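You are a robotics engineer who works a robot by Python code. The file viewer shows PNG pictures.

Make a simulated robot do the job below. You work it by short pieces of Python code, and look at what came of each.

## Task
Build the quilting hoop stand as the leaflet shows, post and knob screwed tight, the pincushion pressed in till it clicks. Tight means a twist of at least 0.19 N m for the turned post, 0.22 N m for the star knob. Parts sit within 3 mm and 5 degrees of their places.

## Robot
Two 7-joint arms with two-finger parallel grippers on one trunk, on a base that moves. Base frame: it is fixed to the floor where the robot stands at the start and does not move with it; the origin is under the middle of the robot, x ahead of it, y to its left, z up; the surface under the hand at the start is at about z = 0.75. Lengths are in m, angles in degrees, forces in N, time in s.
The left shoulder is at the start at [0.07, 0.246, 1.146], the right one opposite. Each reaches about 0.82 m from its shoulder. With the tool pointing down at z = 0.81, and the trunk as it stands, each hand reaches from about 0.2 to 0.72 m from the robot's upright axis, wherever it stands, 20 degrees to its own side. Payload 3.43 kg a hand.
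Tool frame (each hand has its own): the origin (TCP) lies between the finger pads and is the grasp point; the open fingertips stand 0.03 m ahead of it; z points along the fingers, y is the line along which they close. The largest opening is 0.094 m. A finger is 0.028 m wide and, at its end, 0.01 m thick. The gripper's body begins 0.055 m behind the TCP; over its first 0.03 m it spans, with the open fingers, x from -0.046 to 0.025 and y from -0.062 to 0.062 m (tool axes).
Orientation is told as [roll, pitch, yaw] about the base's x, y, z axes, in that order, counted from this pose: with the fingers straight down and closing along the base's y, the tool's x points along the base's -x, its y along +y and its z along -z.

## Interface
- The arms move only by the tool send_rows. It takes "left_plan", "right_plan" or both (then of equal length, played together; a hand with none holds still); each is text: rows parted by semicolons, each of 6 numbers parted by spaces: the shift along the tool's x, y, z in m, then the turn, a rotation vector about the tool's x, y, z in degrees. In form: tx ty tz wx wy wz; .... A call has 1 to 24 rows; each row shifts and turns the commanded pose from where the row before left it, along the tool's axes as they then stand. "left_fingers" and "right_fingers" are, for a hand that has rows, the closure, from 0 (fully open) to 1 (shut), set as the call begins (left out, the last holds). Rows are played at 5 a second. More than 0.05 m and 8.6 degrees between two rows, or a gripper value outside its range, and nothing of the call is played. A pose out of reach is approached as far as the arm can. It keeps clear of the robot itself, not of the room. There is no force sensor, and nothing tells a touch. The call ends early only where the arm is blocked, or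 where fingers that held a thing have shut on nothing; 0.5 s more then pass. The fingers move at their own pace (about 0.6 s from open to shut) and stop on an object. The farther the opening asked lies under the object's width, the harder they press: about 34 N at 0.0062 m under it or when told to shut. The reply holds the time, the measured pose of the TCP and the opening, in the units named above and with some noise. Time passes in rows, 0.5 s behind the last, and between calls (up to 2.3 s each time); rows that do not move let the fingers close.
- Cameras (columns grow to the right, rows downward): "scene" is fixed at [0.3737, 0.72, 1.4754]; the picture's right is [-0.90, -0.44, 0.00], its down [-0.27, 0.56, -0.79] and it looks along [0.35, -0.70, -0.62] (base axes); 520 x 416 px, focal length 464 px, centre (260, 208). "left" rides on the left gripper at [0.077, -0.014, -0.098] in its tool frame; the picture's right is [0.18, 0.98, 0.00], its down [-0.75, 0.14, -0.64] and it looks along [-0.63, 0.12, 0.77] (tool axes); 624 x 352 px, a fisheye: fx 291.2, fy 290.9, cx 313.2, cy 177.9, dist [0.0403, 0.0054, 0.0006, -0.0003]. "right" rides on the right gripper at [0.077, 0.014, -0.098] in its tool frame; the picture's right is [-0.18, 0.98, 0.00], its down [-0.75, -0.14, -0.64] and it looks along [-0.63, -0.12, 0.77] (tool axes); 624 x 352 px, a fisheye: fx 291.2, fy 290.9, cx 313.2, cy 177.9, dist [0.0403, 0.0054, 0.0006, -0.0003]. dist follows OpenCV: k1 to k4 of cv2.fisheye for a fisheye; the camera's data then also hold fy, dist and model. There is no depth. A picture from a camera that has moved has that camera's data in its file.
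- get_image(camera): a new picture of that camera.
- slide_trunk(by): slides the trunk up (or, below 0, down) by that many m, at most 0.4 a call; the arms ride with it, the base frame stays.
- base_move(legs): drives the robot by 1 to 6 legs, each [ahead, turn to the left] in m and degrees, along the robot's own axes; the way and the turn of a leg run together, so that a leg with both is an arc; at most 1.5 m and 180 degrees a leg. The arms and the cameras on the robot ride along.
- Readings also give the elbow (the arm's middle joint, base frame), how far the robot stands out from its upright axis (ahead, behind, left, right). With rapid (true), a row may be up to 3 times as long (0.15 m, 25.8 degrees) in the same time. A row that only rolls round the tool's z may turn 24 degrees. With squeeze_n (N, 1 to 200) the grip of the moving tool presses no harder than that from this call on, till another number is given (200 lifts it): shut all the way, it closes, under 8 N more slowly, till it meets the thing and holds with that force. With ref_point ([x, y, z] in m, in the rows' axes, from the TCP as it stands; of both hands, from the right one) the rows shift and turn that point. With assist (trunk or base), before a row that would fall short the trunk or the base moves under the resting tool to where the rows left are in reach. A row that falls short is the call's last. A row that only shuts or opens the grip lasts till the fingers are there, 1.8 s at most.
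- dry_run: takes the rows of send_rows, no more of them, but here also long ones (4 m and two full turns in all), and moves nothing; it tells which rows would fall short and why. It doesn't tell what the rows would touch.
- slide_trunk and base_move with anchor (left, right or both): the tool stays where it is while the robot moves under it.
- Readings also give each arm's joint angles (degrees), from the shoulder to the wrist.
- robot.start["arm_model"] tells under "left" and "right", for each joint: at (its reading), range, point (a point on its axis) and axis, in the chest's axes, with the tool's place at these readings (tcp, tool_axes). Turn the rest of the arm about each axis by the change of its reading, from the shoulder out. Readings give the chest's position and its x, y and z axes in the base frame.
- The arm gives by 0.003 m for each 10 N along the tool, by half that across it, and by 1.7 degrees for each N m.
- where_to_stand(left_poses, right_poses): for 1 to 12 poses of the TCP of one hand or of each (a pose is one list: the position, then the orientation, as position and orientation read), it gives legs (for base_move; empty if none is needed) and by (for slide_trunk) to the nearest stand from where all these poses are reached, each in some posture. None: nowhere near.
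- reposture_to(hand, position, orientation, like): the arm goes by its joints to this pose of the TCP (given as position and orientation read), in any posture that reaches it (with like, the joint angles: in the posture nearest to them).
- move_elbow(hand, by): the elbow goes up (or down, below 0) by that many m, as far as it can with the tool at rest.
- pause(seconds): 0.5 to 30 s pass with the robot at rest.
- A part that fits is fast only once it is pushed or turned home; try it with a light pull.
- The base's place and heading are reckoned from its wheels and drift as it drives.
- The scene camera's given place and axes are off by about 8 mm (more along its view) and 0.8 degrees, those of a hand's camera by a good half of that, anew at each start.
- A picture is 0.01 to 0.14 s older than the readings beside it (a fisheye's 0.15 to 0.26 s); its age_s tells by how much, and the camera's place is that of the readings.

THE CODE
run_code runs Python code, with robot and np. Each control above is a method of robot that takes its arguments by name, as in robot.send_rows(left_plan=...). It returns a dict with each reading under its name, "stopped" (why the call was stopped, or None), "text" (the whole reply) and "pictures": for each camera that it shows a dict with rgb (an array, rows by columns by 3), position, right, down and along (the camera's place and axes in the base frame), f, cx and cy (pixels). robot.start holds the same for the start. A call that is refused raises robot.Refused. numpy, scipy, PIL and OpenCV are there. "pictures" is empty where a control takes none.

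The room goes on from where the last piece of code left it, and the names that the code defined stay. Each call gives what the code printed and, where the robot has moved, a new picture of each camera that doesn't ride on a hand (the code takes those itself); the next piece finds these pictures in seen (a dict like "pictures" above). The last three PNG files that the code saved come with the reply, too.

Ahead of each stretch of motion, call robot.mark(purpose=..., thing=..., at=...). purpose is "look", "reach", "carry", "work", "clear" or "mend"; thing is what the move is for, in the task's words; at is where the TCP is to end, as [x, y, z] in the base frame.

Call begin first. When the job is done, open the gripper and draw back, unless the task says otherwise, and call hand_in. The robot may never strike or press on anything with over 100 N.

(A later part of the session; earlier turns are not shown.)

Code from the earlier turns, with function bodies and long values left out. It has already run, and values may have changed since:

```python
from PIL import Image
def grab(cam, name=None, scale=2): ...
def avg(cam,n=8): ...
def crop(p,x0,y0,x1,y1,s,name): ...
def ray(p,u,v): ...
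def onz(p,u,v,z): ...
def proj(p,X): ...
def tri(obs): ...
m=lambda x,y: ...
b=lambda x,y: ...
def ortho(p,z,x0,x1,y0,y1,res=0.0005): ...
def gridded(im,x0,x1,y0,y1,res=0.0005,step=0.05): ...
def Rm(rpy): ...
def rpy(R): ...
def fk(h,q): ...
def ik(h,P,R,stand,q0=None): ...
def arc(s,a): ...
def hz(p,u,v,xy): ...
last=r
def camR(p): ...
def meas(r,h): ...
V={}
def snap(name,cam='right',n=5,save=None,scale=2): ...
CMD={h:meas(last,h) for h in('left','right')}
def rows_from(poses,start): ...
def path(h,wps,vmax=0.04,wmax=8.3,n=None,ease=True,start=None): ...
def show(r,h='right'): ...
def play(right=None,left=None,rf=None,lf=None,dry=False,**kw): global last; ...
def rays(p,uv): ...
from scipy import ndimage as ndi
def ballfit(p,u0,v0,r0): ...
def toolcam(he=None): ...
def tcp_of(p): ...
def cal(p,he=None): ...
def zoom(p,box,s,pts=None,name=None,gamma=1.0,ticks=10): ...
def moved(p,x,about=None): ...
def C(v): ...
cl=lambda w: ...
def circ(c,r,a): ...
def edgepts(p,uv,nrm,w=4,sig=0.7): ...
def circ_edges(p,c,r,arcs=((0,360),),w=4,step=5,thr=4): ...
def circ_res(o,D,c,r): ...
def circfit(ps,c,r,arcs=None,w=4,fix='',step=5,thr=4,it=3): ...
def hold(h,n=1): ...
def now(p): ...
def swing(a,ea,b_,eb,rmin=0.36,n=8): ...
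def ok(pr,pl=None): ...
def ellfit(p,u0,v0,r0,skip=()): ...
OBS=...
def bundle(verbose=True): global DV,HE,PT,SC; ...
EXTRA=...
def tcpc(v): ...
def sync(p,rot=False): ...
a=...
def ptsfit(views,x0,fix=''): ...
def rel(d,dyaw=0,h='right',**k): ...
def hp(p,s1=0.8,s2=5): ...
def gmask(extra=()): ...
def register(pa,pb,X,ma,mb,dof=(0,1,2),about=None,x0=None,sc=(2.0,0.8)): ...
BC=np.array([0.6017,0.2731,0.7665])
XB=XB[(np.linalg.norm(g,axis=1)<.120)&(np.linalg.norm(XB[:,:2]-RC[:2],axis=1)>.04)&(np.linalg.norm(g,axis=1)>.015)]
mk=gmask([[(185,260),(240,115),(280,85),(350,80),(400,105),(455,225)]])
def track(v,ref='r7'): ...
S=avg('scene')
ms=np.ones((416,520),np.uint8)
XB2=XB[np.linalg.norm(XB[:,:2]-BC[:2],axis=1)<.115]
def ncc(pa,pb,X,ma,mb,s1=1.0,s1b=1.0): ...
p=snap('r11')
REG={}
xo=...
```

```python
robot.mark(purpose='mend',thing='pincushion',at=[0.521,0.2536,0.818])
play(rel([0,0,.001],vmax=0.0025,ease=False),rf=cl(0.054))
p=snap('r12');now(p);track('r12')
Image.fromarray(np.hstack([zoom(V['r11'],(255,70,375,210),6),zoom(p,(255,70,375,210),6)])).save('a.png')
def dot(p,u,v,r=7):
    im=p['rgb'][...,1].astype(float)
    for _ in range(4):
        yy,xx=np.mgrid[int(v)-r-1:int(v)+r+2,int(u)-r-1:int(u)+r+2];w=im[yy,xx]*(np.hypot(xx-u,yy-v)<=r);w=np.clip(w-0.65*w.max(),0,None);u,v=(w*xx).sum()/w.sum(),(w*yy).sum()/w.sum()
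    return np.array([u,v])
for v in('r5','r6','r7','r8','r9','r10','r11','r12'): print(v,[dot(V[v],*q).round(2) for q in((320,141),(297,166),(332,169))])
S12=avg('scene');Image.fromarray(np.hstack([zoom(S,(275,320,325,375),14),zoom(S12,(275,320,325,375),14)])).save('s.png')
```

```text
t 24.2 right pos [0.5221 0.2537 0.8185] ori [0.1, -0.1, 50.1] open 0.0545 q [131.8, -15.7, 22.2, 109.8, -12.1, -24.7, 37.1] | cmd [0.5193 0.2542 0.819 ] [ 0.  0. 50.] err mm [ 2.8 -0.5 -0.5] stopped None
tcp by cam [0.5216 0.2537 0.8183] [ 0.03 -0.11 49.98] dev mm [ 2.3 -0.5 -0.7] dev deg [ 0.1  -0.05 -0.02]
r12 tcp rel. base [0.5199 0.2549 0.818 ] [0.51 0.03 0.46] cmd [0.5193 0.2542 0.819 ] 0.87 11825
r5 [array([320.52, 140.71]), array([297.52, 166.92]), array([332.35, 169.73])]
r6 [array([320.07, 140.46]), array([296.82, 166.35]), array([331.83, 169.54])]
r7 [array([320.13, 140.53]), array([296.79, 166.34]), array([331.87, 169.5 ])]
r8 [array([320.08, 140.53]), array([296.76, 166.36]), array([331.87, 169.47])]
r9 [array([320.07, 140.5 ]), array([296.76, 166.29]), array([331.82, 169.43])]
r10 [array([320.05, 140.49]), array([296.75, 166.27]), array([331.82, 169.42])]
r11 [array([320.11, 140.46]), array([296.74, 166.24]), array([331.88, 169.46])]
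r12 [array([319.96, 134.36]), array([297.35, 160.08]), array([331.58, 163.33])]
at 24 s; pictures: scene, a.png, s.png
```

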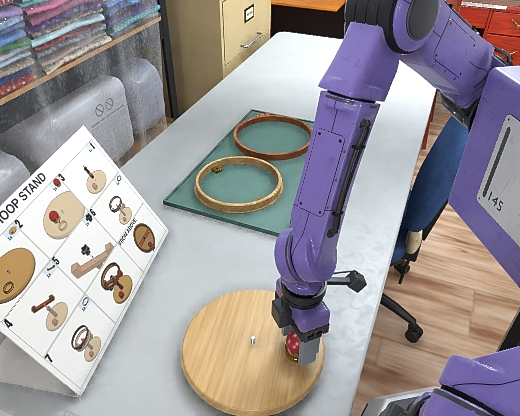

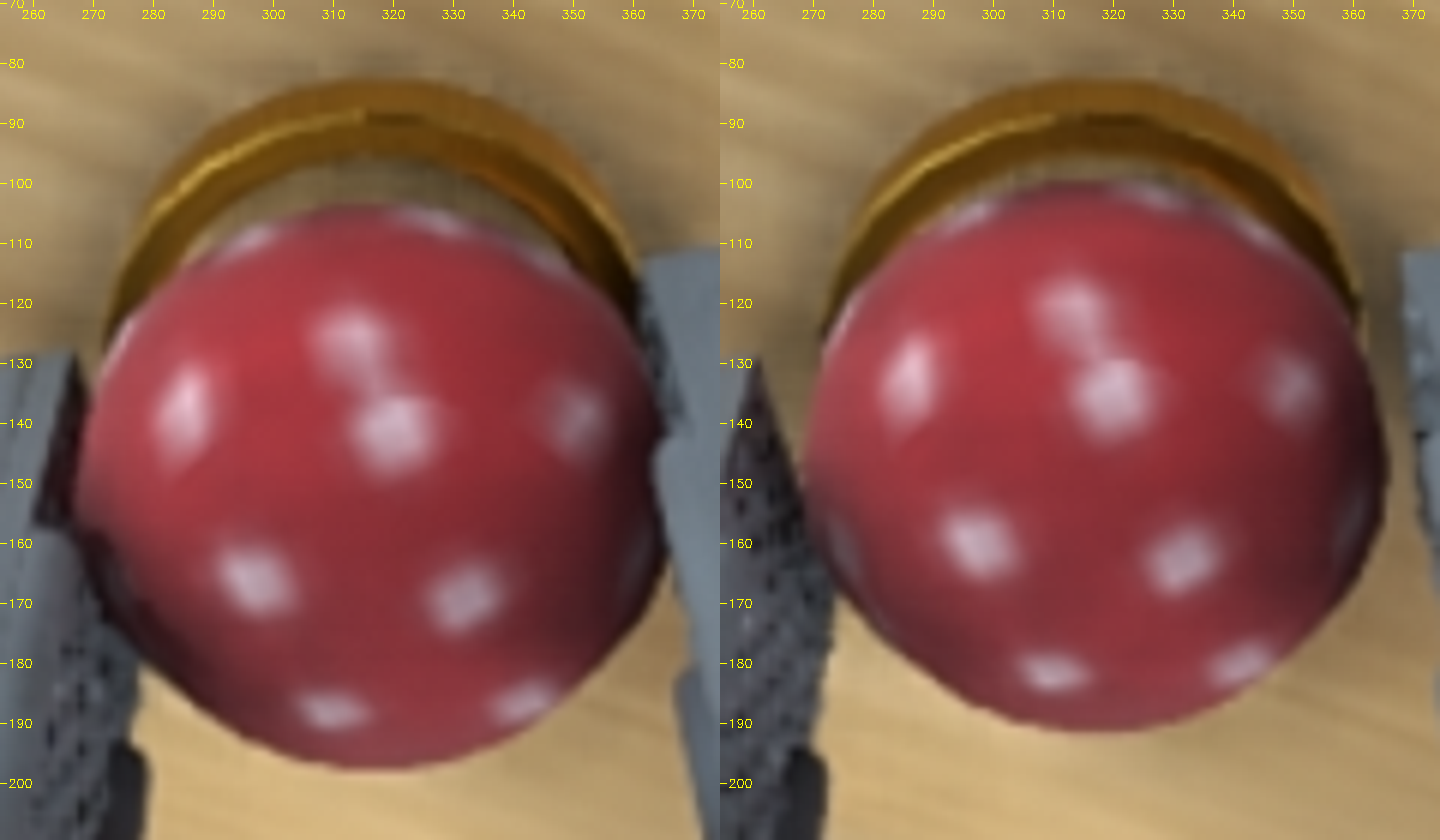

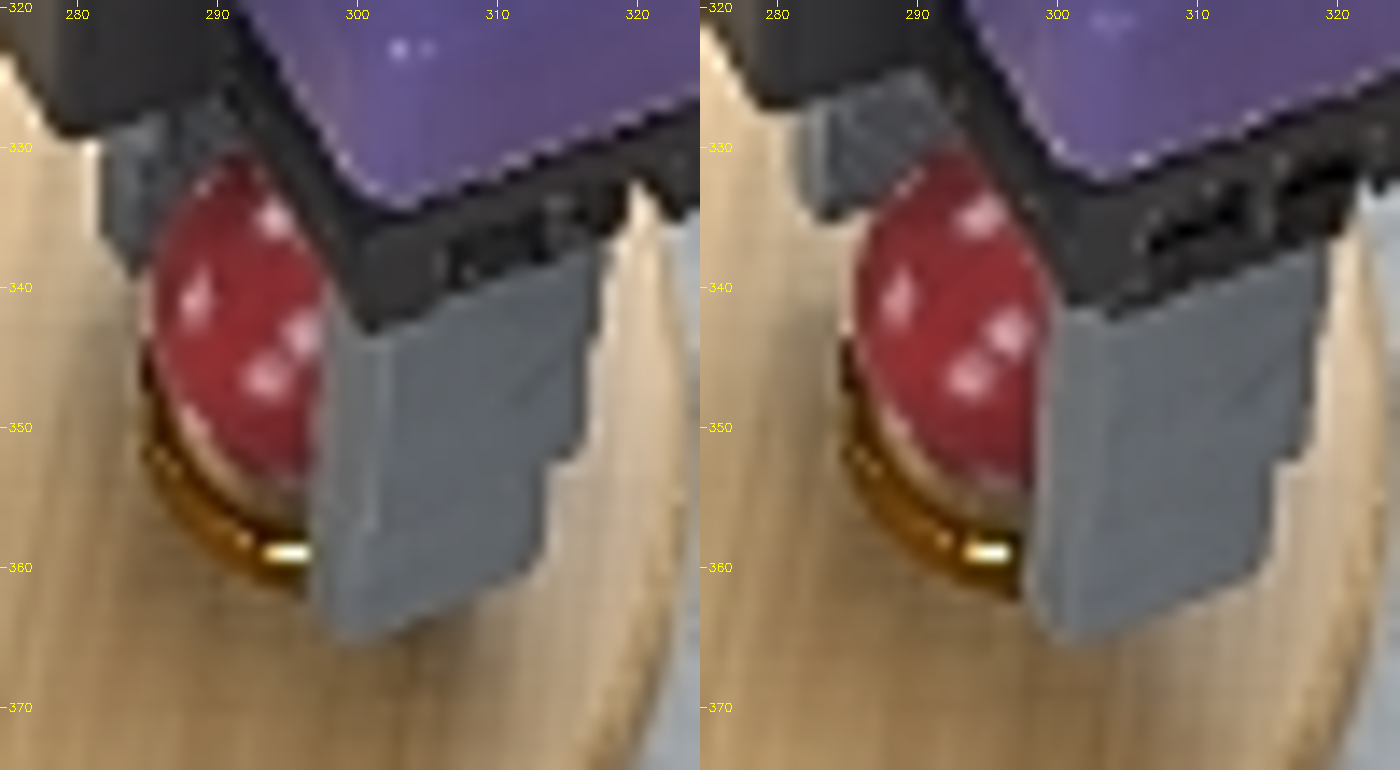

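```python
robot.mark(purpose='mend',thing='pincushion',at=[0.521,0.2536,0.830])
play(hold('right'),rf=1.0,squeeze_n=200)
P0=CMD['right'][0].copy()
play(rel([0,0,.012],vmax=0.006,ease=False))
p=snap('r13');now(p);track('r13')
robot.mark(purpose='work',thing='pincushion',at=[0.521,0.2536,0.814])
play(path('right',[(P0+[-.0005,-.0005,0],(0,0,50)),(P0+[-.0005,-.0005,-.014],(0,0,50))],vmax=0.005))
p=snap('r14');now(p);track('r14')
for v in('r12','r13','r14'): print(v,[dot(V[v],*q).round(2) for q in((320,135),(297,160),(332,163))])
Image.fromarray(np.hstack([zoom(V['r13'],(255,70,375,210),6),zoom(p,(255,70,375,210),6)])).save('a.png')
S14=avg('scene');Image.fromarray(np.hstack([zoom(S12,(275,320,325,375),14),zoom(S14,(275,320,325,375),14)])).save('s.png')
```

```text
t 25.2 right pos [0.5223 0.254  0.8184] ori [0.0, -0.1, 50.1] open 0.0466 q [131.8, -15.7, 22.2, 109.7, -12.0, -24.8, 37.1] | cmd [0.5193 0.2542 0.819 ] [ 0.  0. 50.] err mm [ 3.  -0.2 -0.6] stopped None
t 26.2 right pos [0.5218 0.2534 0.8309] ori [0.1, -0.1, 50.1] open 0.0466 q [133.7, -14.7, 23.0, 110.7, -11.5, -26.1, 37.2] | cmd [0.5193 0.2542 0.831 ] [ 0.  0. 50.] err mm [ 2.5 -0.8 -0.1] stopped None
tcp by cam [0.5218 0.2543 0.8284] [ 0.13 -0.01 49.96] dev mm [ 2.5  0.1 -2.6] dev deg [ 0.09  0.1  -0.04]
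r13 tcp rel. base [0.5212 0.2534 0.8274] [ 0.16 -0.18  0.07] cmd [0.5193 0.2542 0.831 ] 0.99 12148
t 27.8 right pos [0.5214 0.2548 0.8162] ori [0.0, -0.2, 50.1] open 0.0466 q [131.1, -15.9, 21.9, 109.0, -11.9, -24.8, 36.8] | cmd [0.5188 0.2537 0.805 ] [ 0.  0. 50.] err mm [ 2.6  1.1 11.2] stopped None
tcp by cam [0.5203 0.2544 0.8175] [ 0.06 -0.13 49.97] dev mm [ 1.5  0.7 12.5] dev deg [ 0.14 -0.04 -0.03]
r14 tcp rel. base [0.5205 0.2547 0.8164] [ 0.04 -0.14 -0.01] cmd [0.5188 0.2537 0.805 ] 0.97 11718
r12 [array([319.96, 134.36]), array([297.35, 160.08]), array([331.58, 163.33])]
r13 [array([319.91, 134.25]), array([297.47, 160.03]), array([331.41, 163.06])]
r14 [array([319.85, 134.31]), array([297.44, 160.01]), array([331.35, 163.08])]
at 28 s; pictures: scene, a.png, s.png
```

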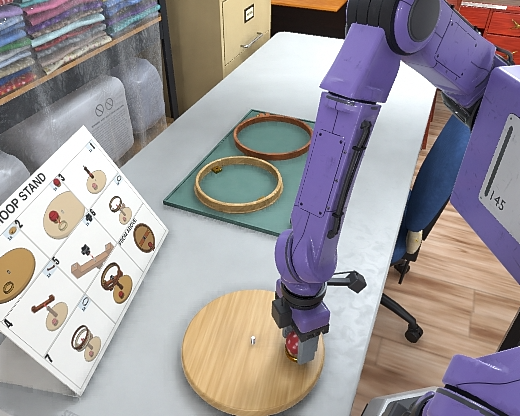

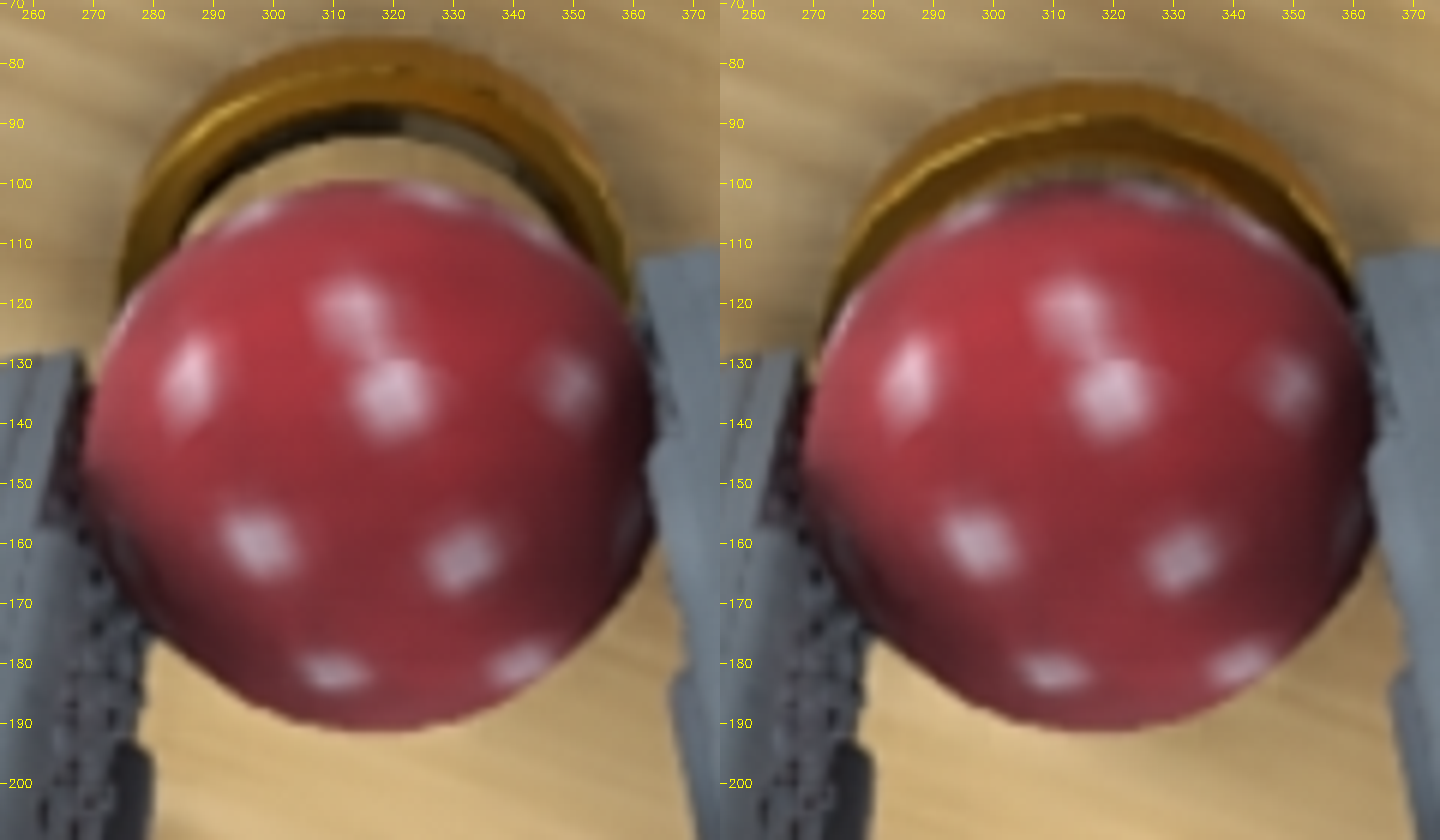

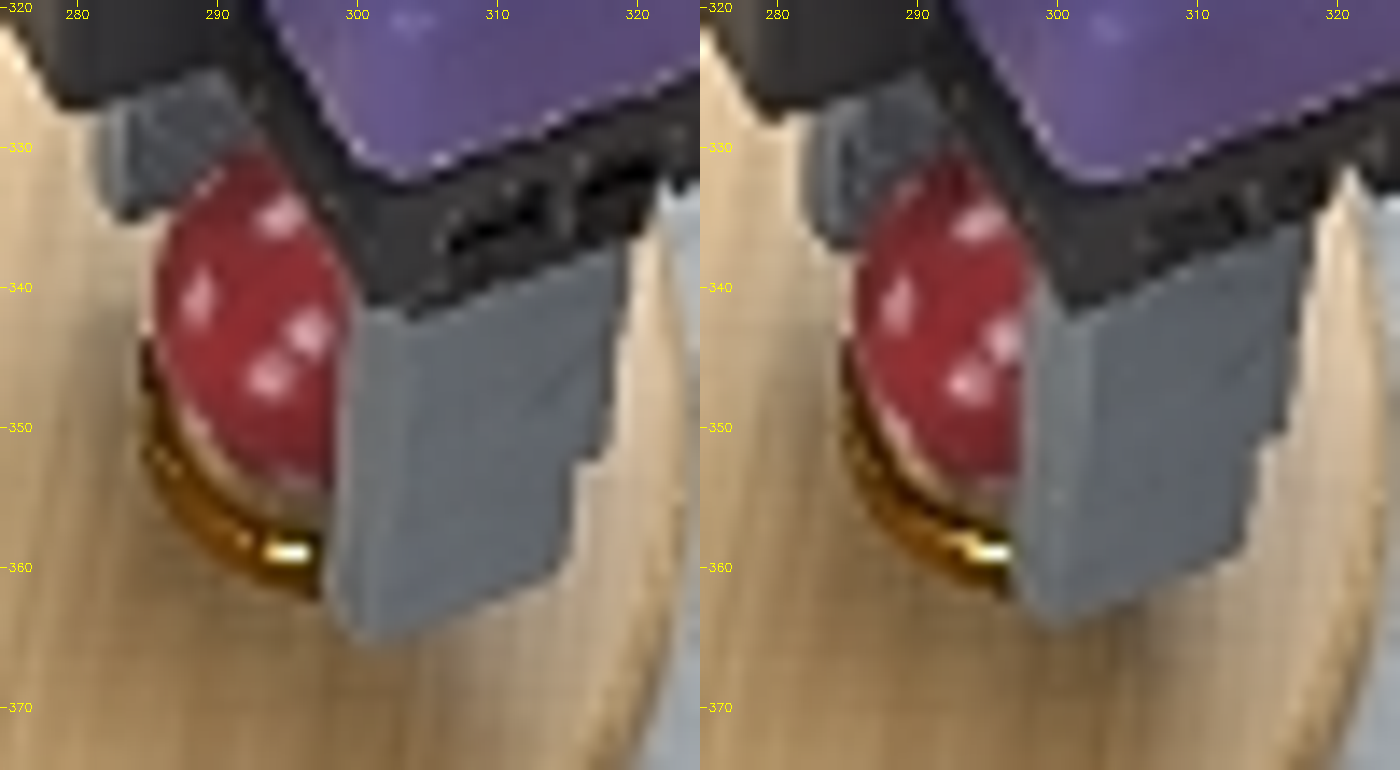

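```python
robot.mark(purpose='work',thing='pincushion',at=[0.521,0.2536,0.819])
play(rel([0,0,.012],vmax=0.006,ease=False))
play(hold('right',2),rf=1.0,squeeze_n=1)
p=snap('r15');now(p);track('r15')
play(rel([0,0,.003],vmax=0.001,ease=False))
p=snap('r16');now(p);track('r16')
for v in('r14','r15','r16'): print(v,[dot(V[v],*q).round(2) for q in((320,135),(297,160),(332,163))])
Image.fromarray(np.hstack([zoom(V['r14'],(255,70,375,210),6),zoom(p,(255,70,375,210),6)])).save('a.png')
S16=avg('scene',10)
for s_ in(S,S12,S14,S16): print([dot(s_,*q,r=2).round(2) for q in((288.5,341),(293.5,346.8))])
```

```text
t 28.6 right pos [0.5215 0.2548 0.8163] ori [0.0, -0.1, 50.1] open 0.0466 q [131.8, -15.9, 22.1, 109.7, -11.8, -24.5, 36.9] | cmd [0.5188 0.2537 0.817 ] [ 0.  0. 50.] err mm [ 2.7  1.1 -0.7] stopped None
t 29.6 right pos [0.5215 0.2549 0.8162] ori [0.0, 0.0, 50.1] open 0.0469 q [131.6, -15.9, 22.1, 109.5, -11.7, -24.8, 36.8] | cmd [0.5188 0.2537 0.817 ] [ 0.  0. 50.] err mm [ 2.7  1.2 -0.8] stopped None
tcp by cam [0.5219 0.2519 0.8168] [-0.07  0.08 50.08] dev mm [ 3.1 -1.8 -0.2] dev deg [-0.11 -0.    0.08]
r15 tcp rel. base [0.5207 0.2549 0.8162] [ 0.    0.05 -0.12] cmd [0.5188 0.2537 0.817 ] 0.98 11530
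t 30.4 right pos [0.5214 0.2549 0.8162] ori [0.0, 0.0, 50.1] open 0.0469 q [131.8, -15.9, 22.1, 109.7, -11.7, -24.7, 36.8] | cmd [0.5188 0.2537 0.82  ] [ 0.  0. 50.] err mm [ 2.6  1.2 -3.8] stopped None
tcp by cam [0.5218 0.2519 0.8168] [-0.06  0.06 50.08] dev mm [ 3.  -1.8 -3.2] dev deg [-0.09 -0.01  0.08]
r16 tcp rel. base [0.5207 0.2548 0.8163] [ 0.04 -0.03 -0.13] cmd [0.5188 0.2537 0.82  ] 0.98 11528
r14 [array([319.85, 134.31]), array([297.44, 160.01]), array([331.35, 163.08])]
r15 [array([319.87, 134.19]), array([297.38, 159.86]), array([331.28, 163.09])]
r16 [array([319.84, 134.29]), array([297.35, 159.93]), array([331.26, 163.15])]
[array([288.46, 340.93]), array([293.56, 346.55])]
[array([288.7, 340.9]), array([293.68, 346.53])]
[array([288.68, 341.19]), array([293.4 , 346.94])]
[array([288.66, 341.16]), array([293.37, 346.93])]
at 30 s; pictures: scene, a.png
```

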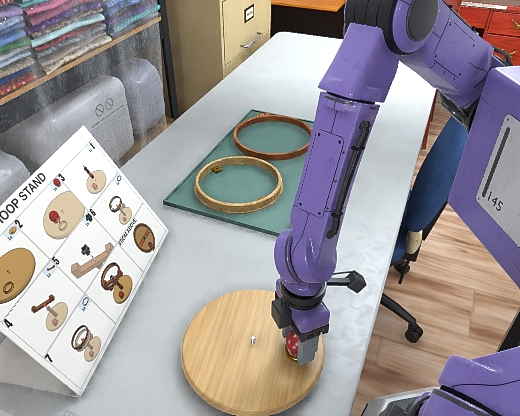

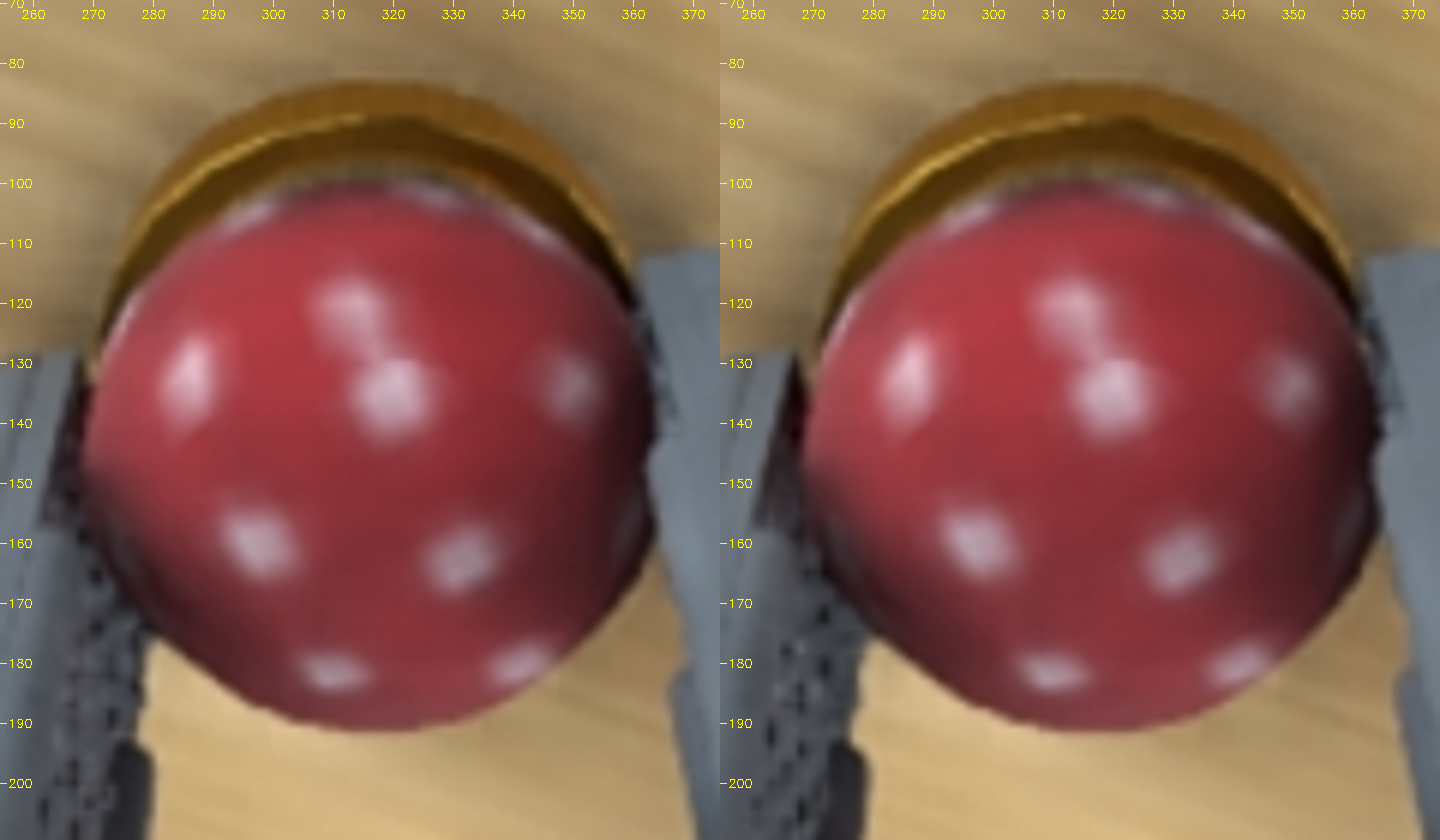

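```python
robot.mark(purpose='clear',thing='pincushion',at=[0.521,0.2536,0.88])
play(rel([0,0,-.001],ease=False),rf=cl(0.07),squeeze_n=200)
CMD['right']=(CMD['right'][0]+[.002,0,-.001],CMD['right'][1])
p=snap('r17',save='b.png');S17=avg('scene',10);print([dot(S17,*q,r=2).round(2) for q in((288.5,341),(293.5,346.8))])
pr=path('right',swing((0.521,0.2537,0.885),(0,0,50),(0.6847,-0.4605,0.965),(0,0,90),rmin=0.37)+[((0.6847,-0.4605,0.935),(0,0,90))],vmax=0.046)
if ok(pr):
    robot.mark(purpose='reach',thing='turned post',at=[0.6847,-0.4605,0.853])
    play(pr);p=snap('r18',save='a.png');now(p);print(last['text'])
```

```text
t 31.6 right pos [0.5212 0.2532 0.8194] ori [-0.1, 0.0, 50.2] open 0.0701 q [132.0, -15.7, 22.2, 109.9, -11.7, -24.9, 36.7] | cmd [0.5188 0.2537 0.819 ] [ 0.  0. 50.] err mm [ 2.4 -0.5  0.4] stopped None
[array([288.65, 341.12]), array([293.42, 346.96])]
21 every row is in reach
t 36.3 right pos [ 0.687  -0.4596  0.9364] ori [0.1, 0.2, 90.0] open 0.0701 q [165.9, 42.7, -84.1, 89.9, 28.2, -55.0, -132.8] | cmd [ 0.6847 -0.4605  0.935 ] [ 0.  0. 90.] err mm [2.3 0.9 1.4] stopped None
tcp by cam [ 0.6857 -0.4607  0.9356] [ 0.08  0.2  90.07] dev mm [ 1.  -0.2  0.6] dev deg [-0.2   0.08  0.07]
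time: 36.3
left_position: [0.3397, 0.4516, 0.9284]
left_orientation: [-0.1, -15.0, -10.0]
left_opening: 0.0938
left_joint angles: [159.0, 21.2, 6.0, 137.6, -35.4, -18.5, -8.7]
left_elbow: [0.1011, 0.45, 1.3898]
right_position: [0.687, -0.4596, 0.9364]
right_orientation: [0.1, 0.2, 90.0]
right_opening: 0.0701
right_joint angles: [165.9, 42.7, -84.1, 89.9, 28.2, -55.0, -132.8]
right_elbow: [0.5402, -0.2404, 1.3353]
right joints allow a turn about the tool's z of: [320.0, -40.0]
trunk travel left (down, up): [-0.726, 0.114]
robot x, y, heading: [0.1607, 0.0524, 37.4]
stands out: [0.441, 0.272, 0.413, 0.806]
chest position: [0.1601, 0.0544, 1.1464]
chest axes: [[0.7922, 0.6103, -0.0004], [-0.6103, 0.7922, 0.0], [0.0003, 0.0002, 1.0]]
at 36 s; pictures: scene, b.png, a.png
```

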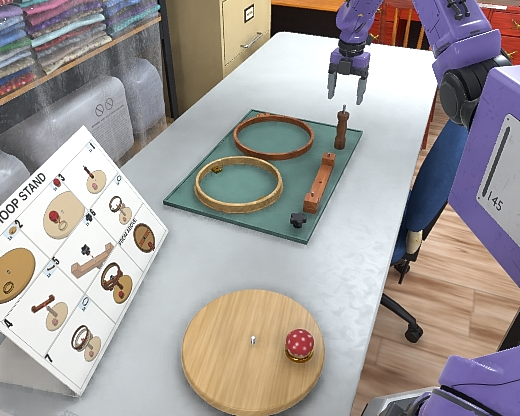

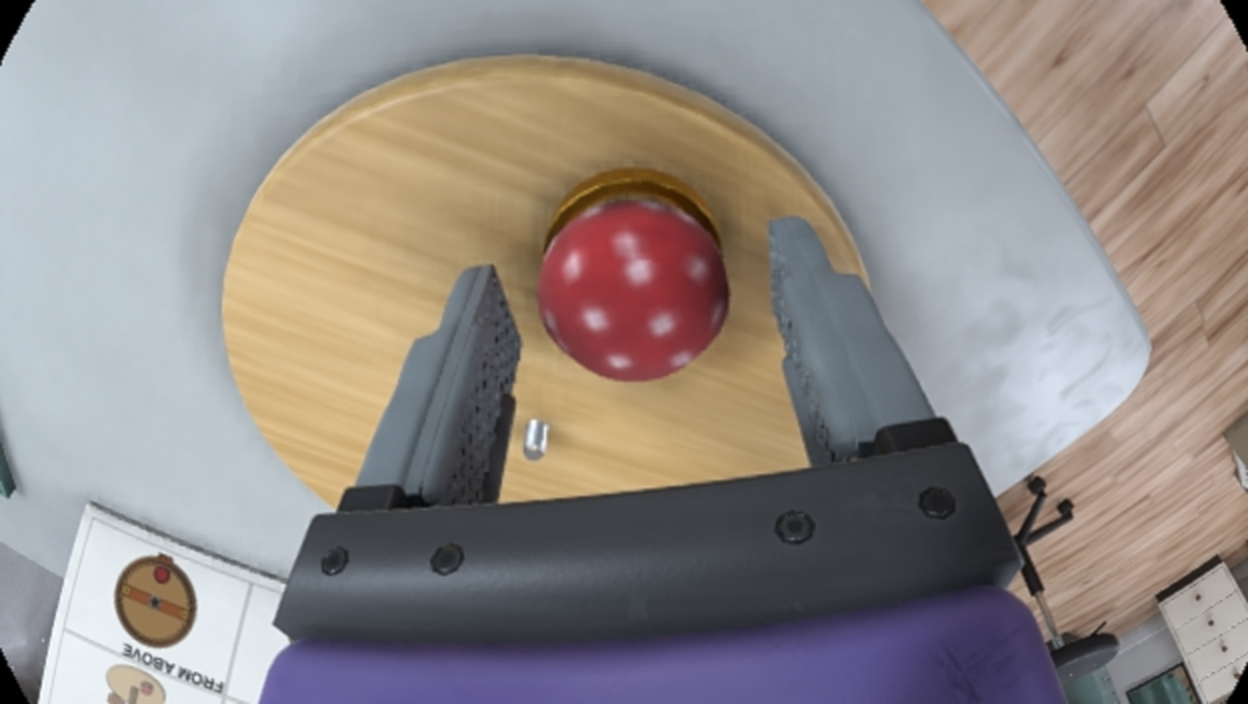

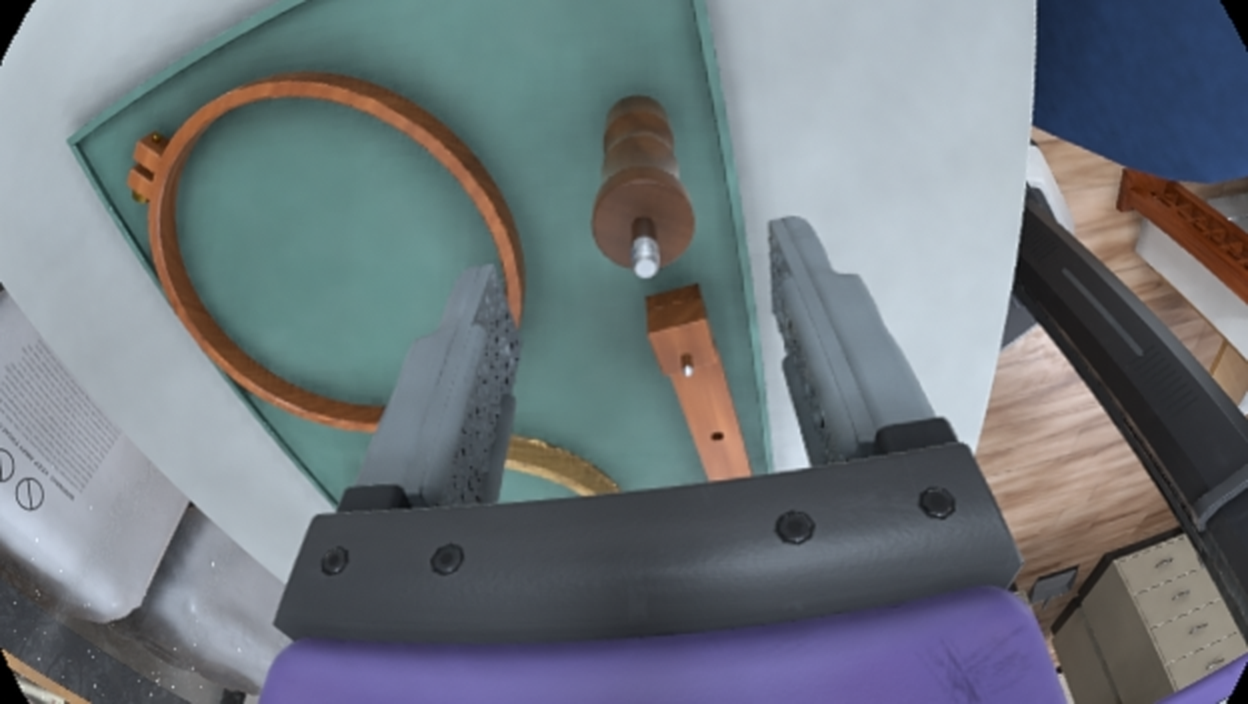

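```python
def tiles(lst,name,r=16,s=10,nc=4):
    ims=[zoom(V[v] if isinstance(v,str) else v,(int(u)-r,int(w)-r,int(u)+r,int(w)+r),s,[(u,w)],ticks=5) for v,u,w in lst]
    while len(ims)%nc: ims.append(0*ims[0])
    Image.fromarray(np.vstack([np.hstack(ims[i:i+nc]) for i in range(0,len(ims),nc)])).save(name)
tiles([('r18',322.5,133.8),('r18',358,217.7),('r18',343.5,185),('r18',33,70),('r17',267,225.5),('r1',609,80),('s',252.6,336.9),('r1',57.5,67.5),('s',251.3,108.8),('s',*m(1218,405)),('r1',270.8,103.8),('r1',378,17.5)],'a.png',s=12)
zoom(V['r17'],(40,262,120,352),10,name='b.png')
```

```text
at 36 s; pictures: a.png, b.png
```

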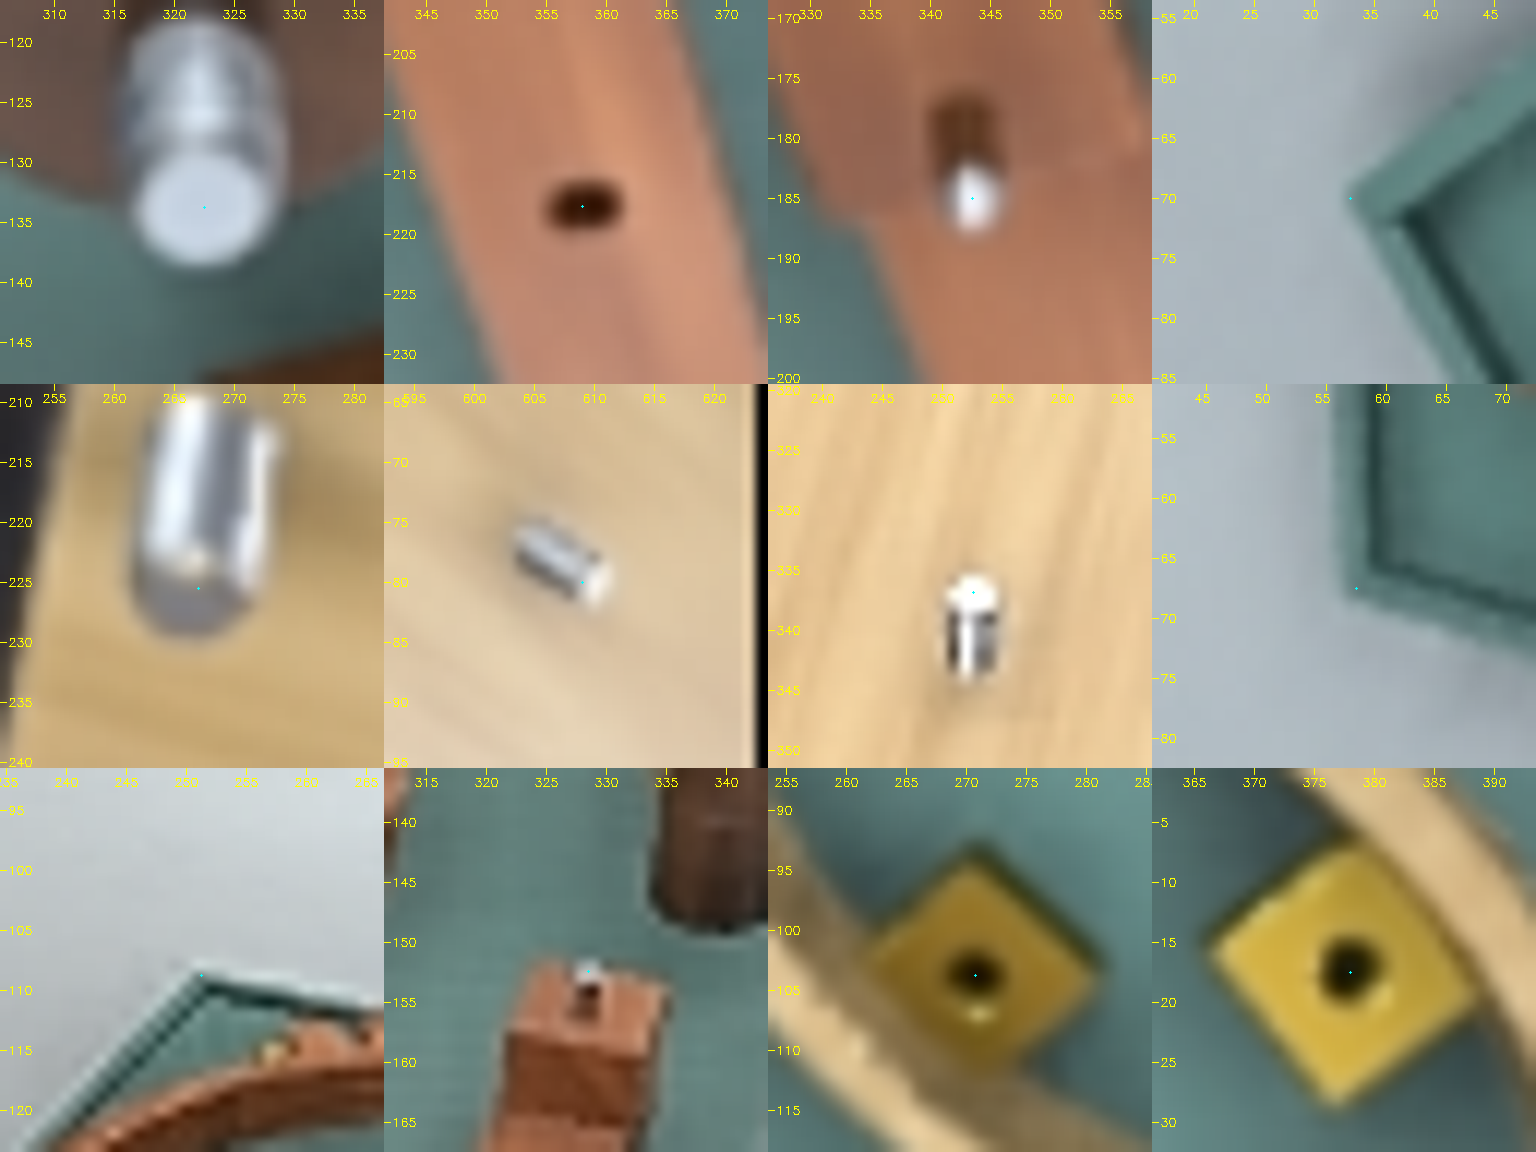

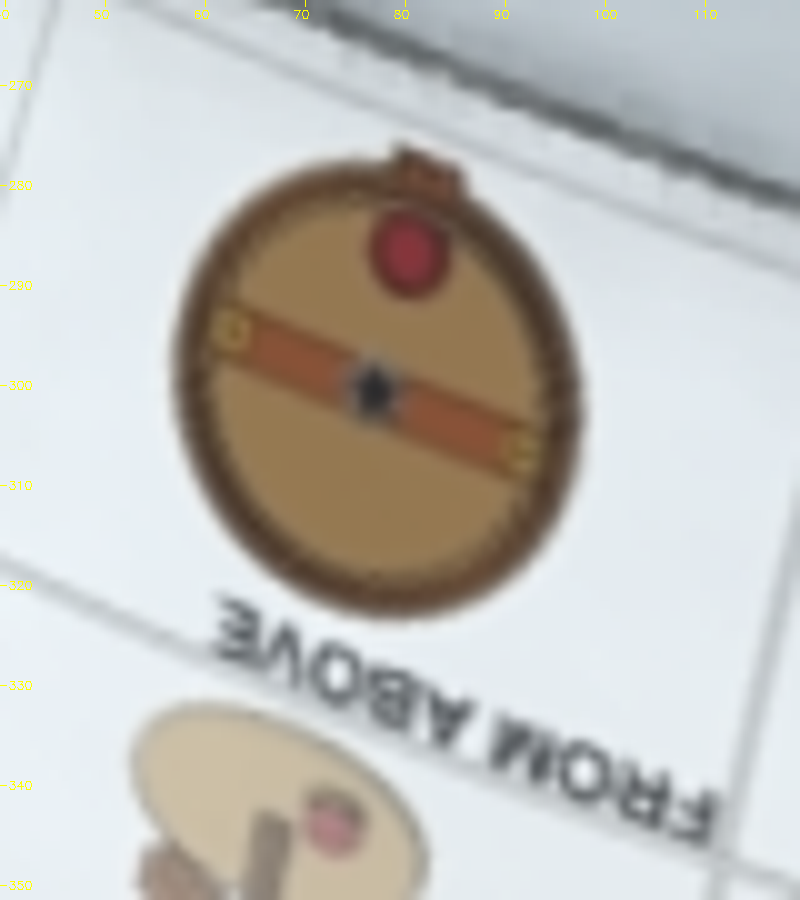

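```python
OBS=[o for o in OBS if o[1] not in('bstud','ring')]
OBS+=[('r18','pstud',322.0,134.0),('r18','yhole',358.2,217.6),('r18','ypinR',343.5,186),('s','ypinR',328.5,152.2),
('r18','mc_fr',32.7,69.8),('r1','mc_fr',56.3,68.5),('s','mc_fr',251,108.1),
('r17','bstud',266.5,226.5),('r1','bstud',610.1,80.3),('s','bstud',252.5,336.6),
('r17','lf_knob',76.8,300.7),('r6','lf_knob',95,261),('s','lf_knob',144.2,237.2,1.0),('r0','lf_knob',330+1371/5-.5,120+538/5-.5)]
# ties on the base's grain between r6, r17 and the scene
mk2=gmask([[(160,260),(225,120),(270,75),(350,75),(410,100),(485,215)]])
ab=tcp_of(V['r17'])[0];x,c,n=register(C('r6'),cal(V['r17']),XB,mk,mk2,dof=range(6),about=ab);c17=moved(cal(V['r17']),x,ab);print(x,c)
x,c,n=register(SC,C('r6'),XB,ms,mk,dof=(0,1,2,5),about=BC,sc=(1.0,));c6=moved(C('r6'),x,BC);print(x,c)
for i,d in enumerate([(-.08,-.06),(0.02,-.09),(.08,-.03),(-.09,.04)]):
    X=BC+[*d,0];OBS+=[('r6','g%d'%i,*proj(C('r6'),X)),('r17','g%d'%i,*proj(c17,X))]
    X2=onz(c6,*proj(C('r6'),X),BC[2]);OBS.append(('s','g%d'%i,*proj(SC,X2)))
EXTRA+=[lambda pt,c,he:np.array([pt['g%d'%i][2]-pt['g0'][2] for i in(1,2,3)]+[pt['mc_fr'][2]-pt['mc_nl'][2]])/.0003,lambda pt,c,he:(pt['ypinL'][2]-pt['ypinR'][2])/.0005]
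bundle()
xp,E=circfit([C('r2'),C('r3'),C('r18'),C('r4')],[.6847,-.4605,.864],.017,arcs=[((170,290),),((180,310),),((30,170),),((200,300),)],w=5)
```

```text
[-0.001   0.001   0.0001  0.0059 -0.0002  0.0044] 0.95
[ 0.0004 -0.0011  0.0002  0.      0.     -0.002 ] 0.79
HE mm [ 5.8975 -1.5954 -0.7948] deg [ 0.0113 -0.0563 -0.1878] sd [0.504  0.2802 1.0588] [0.0718 0.133  0.0911] g [ 0.0135  0.0301  0.0249 -0.063   0.0385  0.0212] cost 34.18253813230729
ball [ 0.6992 -0.515   0.7785] [0.5 0.7 1.5] [('r2', [-0.4, -0.9]), ('r3', [1.4, -0.0]), ('r4', [-0.6, 0.4]), ('r0', [-0.0, -1.1])]
ball6 [0.5129 0.2527 0.8719] [0.8 0.8 1.6] [('r6', [-0.1, 0.3]), ('s', [1.2, 0.5])]
bstud [0.5988 0.2726 0.7852] [1.  0.8 1.5] [('r17', [-0.2, 0.3]), ('r1', [-0.2, -0.1]), ('s', [0.4, 0.7])]
g0 [0.5214 0.2117 0.7719] [0.6 0.6 1.5] [('r6', [-0.0, 0.0]), ('r17', [0.0, -0.2]), ('s', [-0.5, 0.2])]
g1 [0.6209 0.1817 0.7719] [1.1 0.6 1.5] [('r6', [-0.5, -0.2]), ('r17', [0.4, 0.0]), ('s', [-0.1, 0.1])]
g2 [0.6806 0.2413 0.7718] [1.4 0.7 1.5] [('r6', [-0.6, -0.2]), ('r17', [0.5, 0.3]), ('s', [0.2, -0.0])]
g3 [0.5115 0.3109 0.7719] [0.7 0.9 1.5] [('r6', [-0.5, -0.0]), ('r17', [0.5, -0.0]), ('s', [-0.3, -0.4])]
lf_knob [0.9236 0.1531 0.7937] [2.4 1.  1.6] [('r17', [-0.7, 0.0]), ('r6', [0.8, 0.4]), ('s', [0.2, -0.3]), ('r0', [-0.5, -0.6])]
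mb_nl [ 0.6165 -0.0282  0.7483] [0.9 1.1 1.5] [('r6', [0.0, -0.4]), ('r0', [0.2, -0.0]), ('s', [-1.0, -0.3])]
mc_fl [ 0.9959 -0.0074  0.7595] [1.4 1.1 1.3] [('r6', [0.0, -0.5]), ('r1', [0.2, 0.6]), ('s', [0.2, -0.2])]
mc_fr [ 1.0266 -0.5538  0.7596] [1.3 1.2 1.3] [('r18', [-0.5, -0.2]), ('r1', [0.5, -0.2]), ('s', [-0.1, 1.0])]
mc_nl [ 0.616  -0.0294  0.7595] [0.8 1.  1.3] [('r6', [0.5, 0.2]), ('r0', [-0.4, -0.6]), ('s', [0.2, -1.3])]
mc_nr [ 0.648  -0.5781  0.7595] [0.6 0.8 1.3] [('r4', [-0.3, -0.9]), ('r3', [0.7, 1.2]), ('r2', [-0.9, 0.4]), ('r0', [0.5, 1.1]), ('s', [0.3, -0.1])]
pstud [ 0.685  -0.4591  0.8918] [0.5 0.5 1.3] [('r2', [0.2, -0.1]), ('s', [-0.1, -0.8]), ('r3', [-0.6, -0.1]), ('r18', [-0.9, -0.8])]
tab_f [ 0.9461 -0.1893  0.7622] [1.5 1.1 2.3] [('r1', [0.0, -0.1]), ('s', [-0.2, -0.1])]
yhole [ 0.6662 -0.2462  0.7689] [0.8 1.2 1.5] [('r0', [-0.5, 0.0]), ('s', [-0.2, 0.2]), ('r18', [0.2, 0.3])]
ypinL [ 0.653  -0.1528  0.8031] [1.1 1.4 1.5] [('r0', [0.4, 0.9]), ('s', [0.7, -0.0])]
ypinR [ 0.6791 -0.3384  0.8033] [0.7 1.2 1.5] [('r18', [0.0, -0.3]), ('s', [-0.3, 0.9])]
fing [ 1.4 -0.3  1.2  1.6 -0.1  0.7  0.2 -0.8  0.1  0.3 -0.1  0.  -0.1 -0.1  0.  -0.2]
{'r0': [5.3, 2.6, -0.2, -0.02, 0.01, 0.5], 'r1': [0.0, 0.6, -0.2, 0.05, -0.0, 0.01], 'r17': [-0.4, 0.6, 0.2, 0.02, -0.0, 0.01], 'r18': [0.8, -1.4, -0.3, -0.04, -0.03, -0.02], 'r2': [-0.2, 0.5, -0.1, 0.03, 0.02, -0.02], 'r3': [0.2, -0.1, 0.8, -0.04, -0.02, 0.02], 'r4': [-1.0, 0.3, -0.1, 0.02, 0.01, -0.02], 'r6': [0.3, -0.5, -0.3, -0.0, 0.0, -0.02], 's': [-3.3, -6.5, -1.8, 0.26, 0.44, 0.12]}
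circle [ 0.6847 -0.459   0.865   0.0168] n 79 med 0.19
at 36 s; pictures: none, as the robot has not moved
```

```python
robot.mark(purpose='reach',thing='turned post',at=[0.6845,-0.459,0.855])
play(path('right',[((0.6837,-0.4585,0.855),(0,0,100))],vmax=0.025),rf=cl(0.052))
p=snap('r19',save='b.png');now(p)
P,R=tcpc('r19')
zoom(p,(230,80,420,270),6,np.r_[proj(C('r19'),circ([*P[:2],.865],.0168,a)),proj(C('r19'),circ([*P[:2],.757],.0157,a))],'a.png')
```

```text
t 37.8 right pos [ 0.6848 -0.4593  0.8578] ori [-0.1, 0.1, 100.1] open 0.0521 q [156.3, 52.1, -79.0, 88.0, 35.7, -46.2, -152.0] | cmd [ 0.6837 -0.4585  0.855 ] [  0.   0. 100.] err mm [ 1.1 -0.8  2.8] stopped None
tcp by cam [ 0.6852 -0.4608  0.8577] [-0.23  0.25 99.95] dev mm [ 1.5 -2.3  2.7] dev deg [-0.2  -0.27 -0.05]
at 38 s; pictures: scene, b.png, a.png
```

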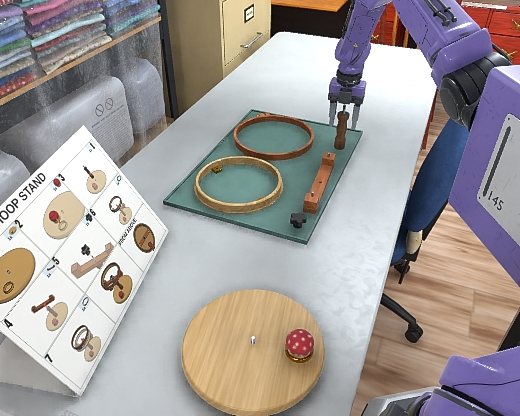

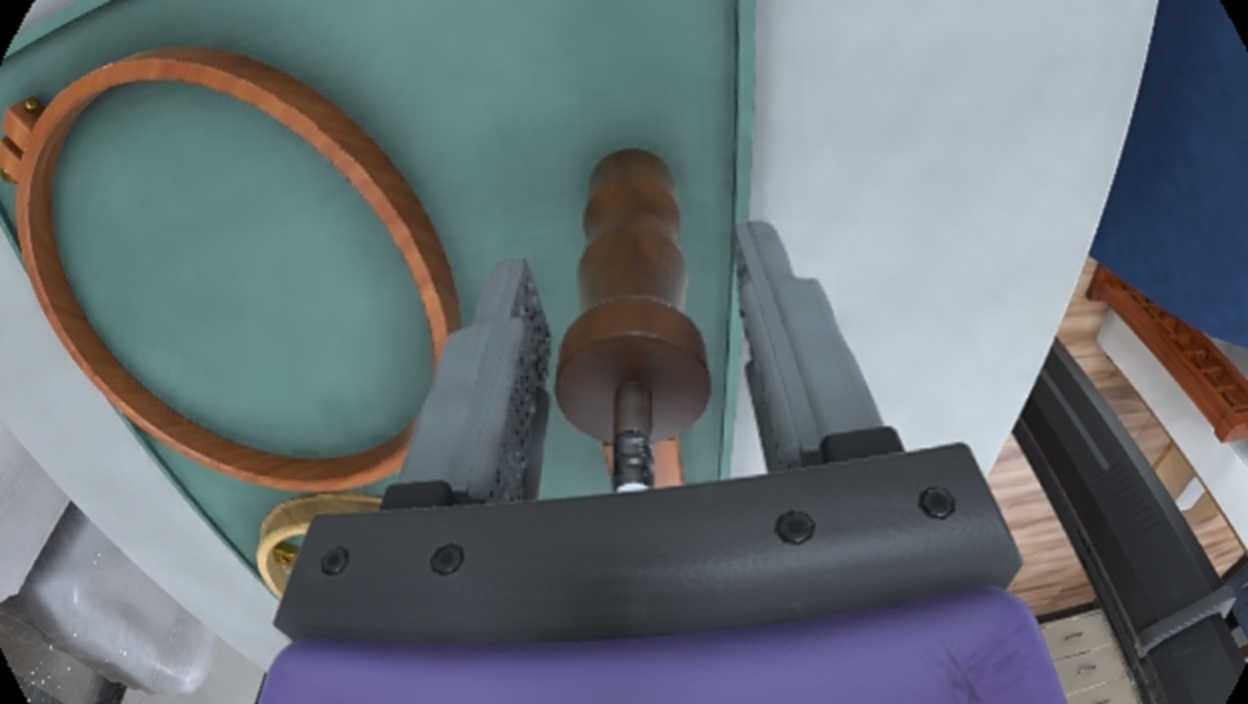

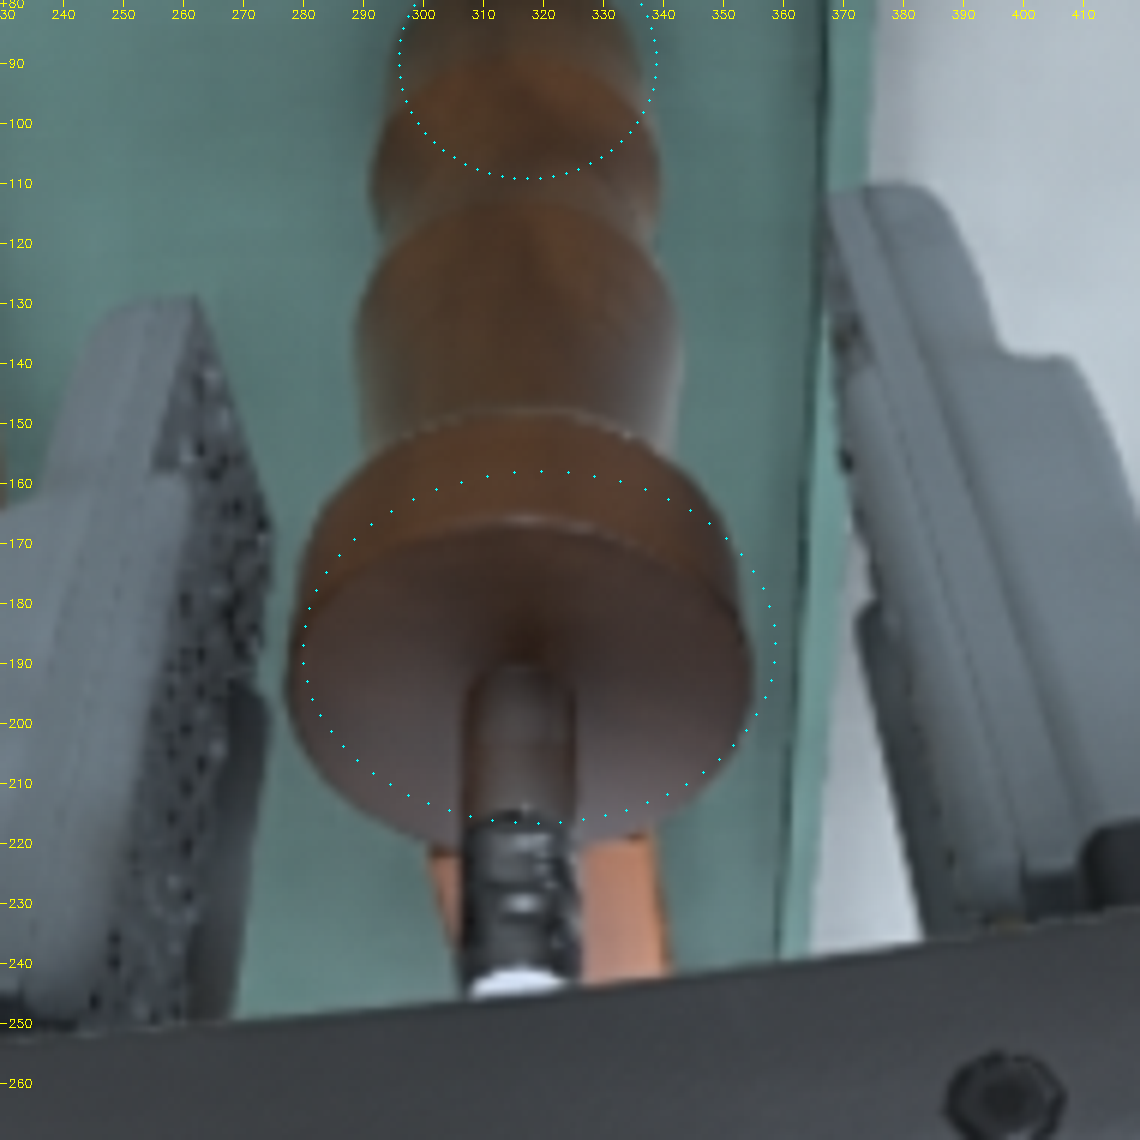

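```python
P,R=tcpc('r19')
xt,E=circfit([C('r19')],P+R@[-.003,-.001,-.007],.0168,w=4,fix='r');print('top',R.T@(xt[:3]-P))
xt2,E=circfit([C('r19')],[*xt[:2],.865],.0168,w=4,fix='z');print('top',R.T@(xt2[:3]-P))
xb_,E2=circfit([C('r19')],[*xt2[:2],.757],.0157,arcs=[((220,345),)],w=4,fix='zr');print('foot',R.T@(xb_[:3]-P))
xb_,E2=circfit([C('r19')],[*xt2[:2],.757],.0157,arcs=[((220,345),)],w=4,fix='z');print('foot',R.T@(xb_[:3]-P))
S=avg('scene',8)
FP2=np.array([[sx*.0135,sy*.026,z] for sy in(-1,1) for sx in(1,-1) for z in(.03,0.015,0)])
zoom(S,(310,70,380,160),12,np.r_[proj(SC,P+FP2@R.T),proj(SC,circ([.685,-.459,.757],.0157,a)),proj(SC,[[.685,-.459,.892]])],'s.png')
zoom(V['r19'],(260,60,380,240),6,np.r_[E[0],E2[0]],'a.png')
```

```text
circle [ 0.6867 -0.4559  0.8644  0.0168] n 59 med 0.31
top [-0.0045 -0.0023 -0.0067]
circle [ 0.6867 -0.4565  0.865   0.0167] n 59 med 0.31
top [-0.004  -0.0022 -0.0073]
circle [ 0.6868 -0.4579  0.757   0.0157] n 25 med 0.09
foot [-0.003  -0.0016  0.1007]
circle [ 0.6868 -0.4579  0.757   0.0157] n 25 med 0.09
foot [-0.003  -0.0016  0.1007]
at 38 s; pictures: s.png, a.png
```

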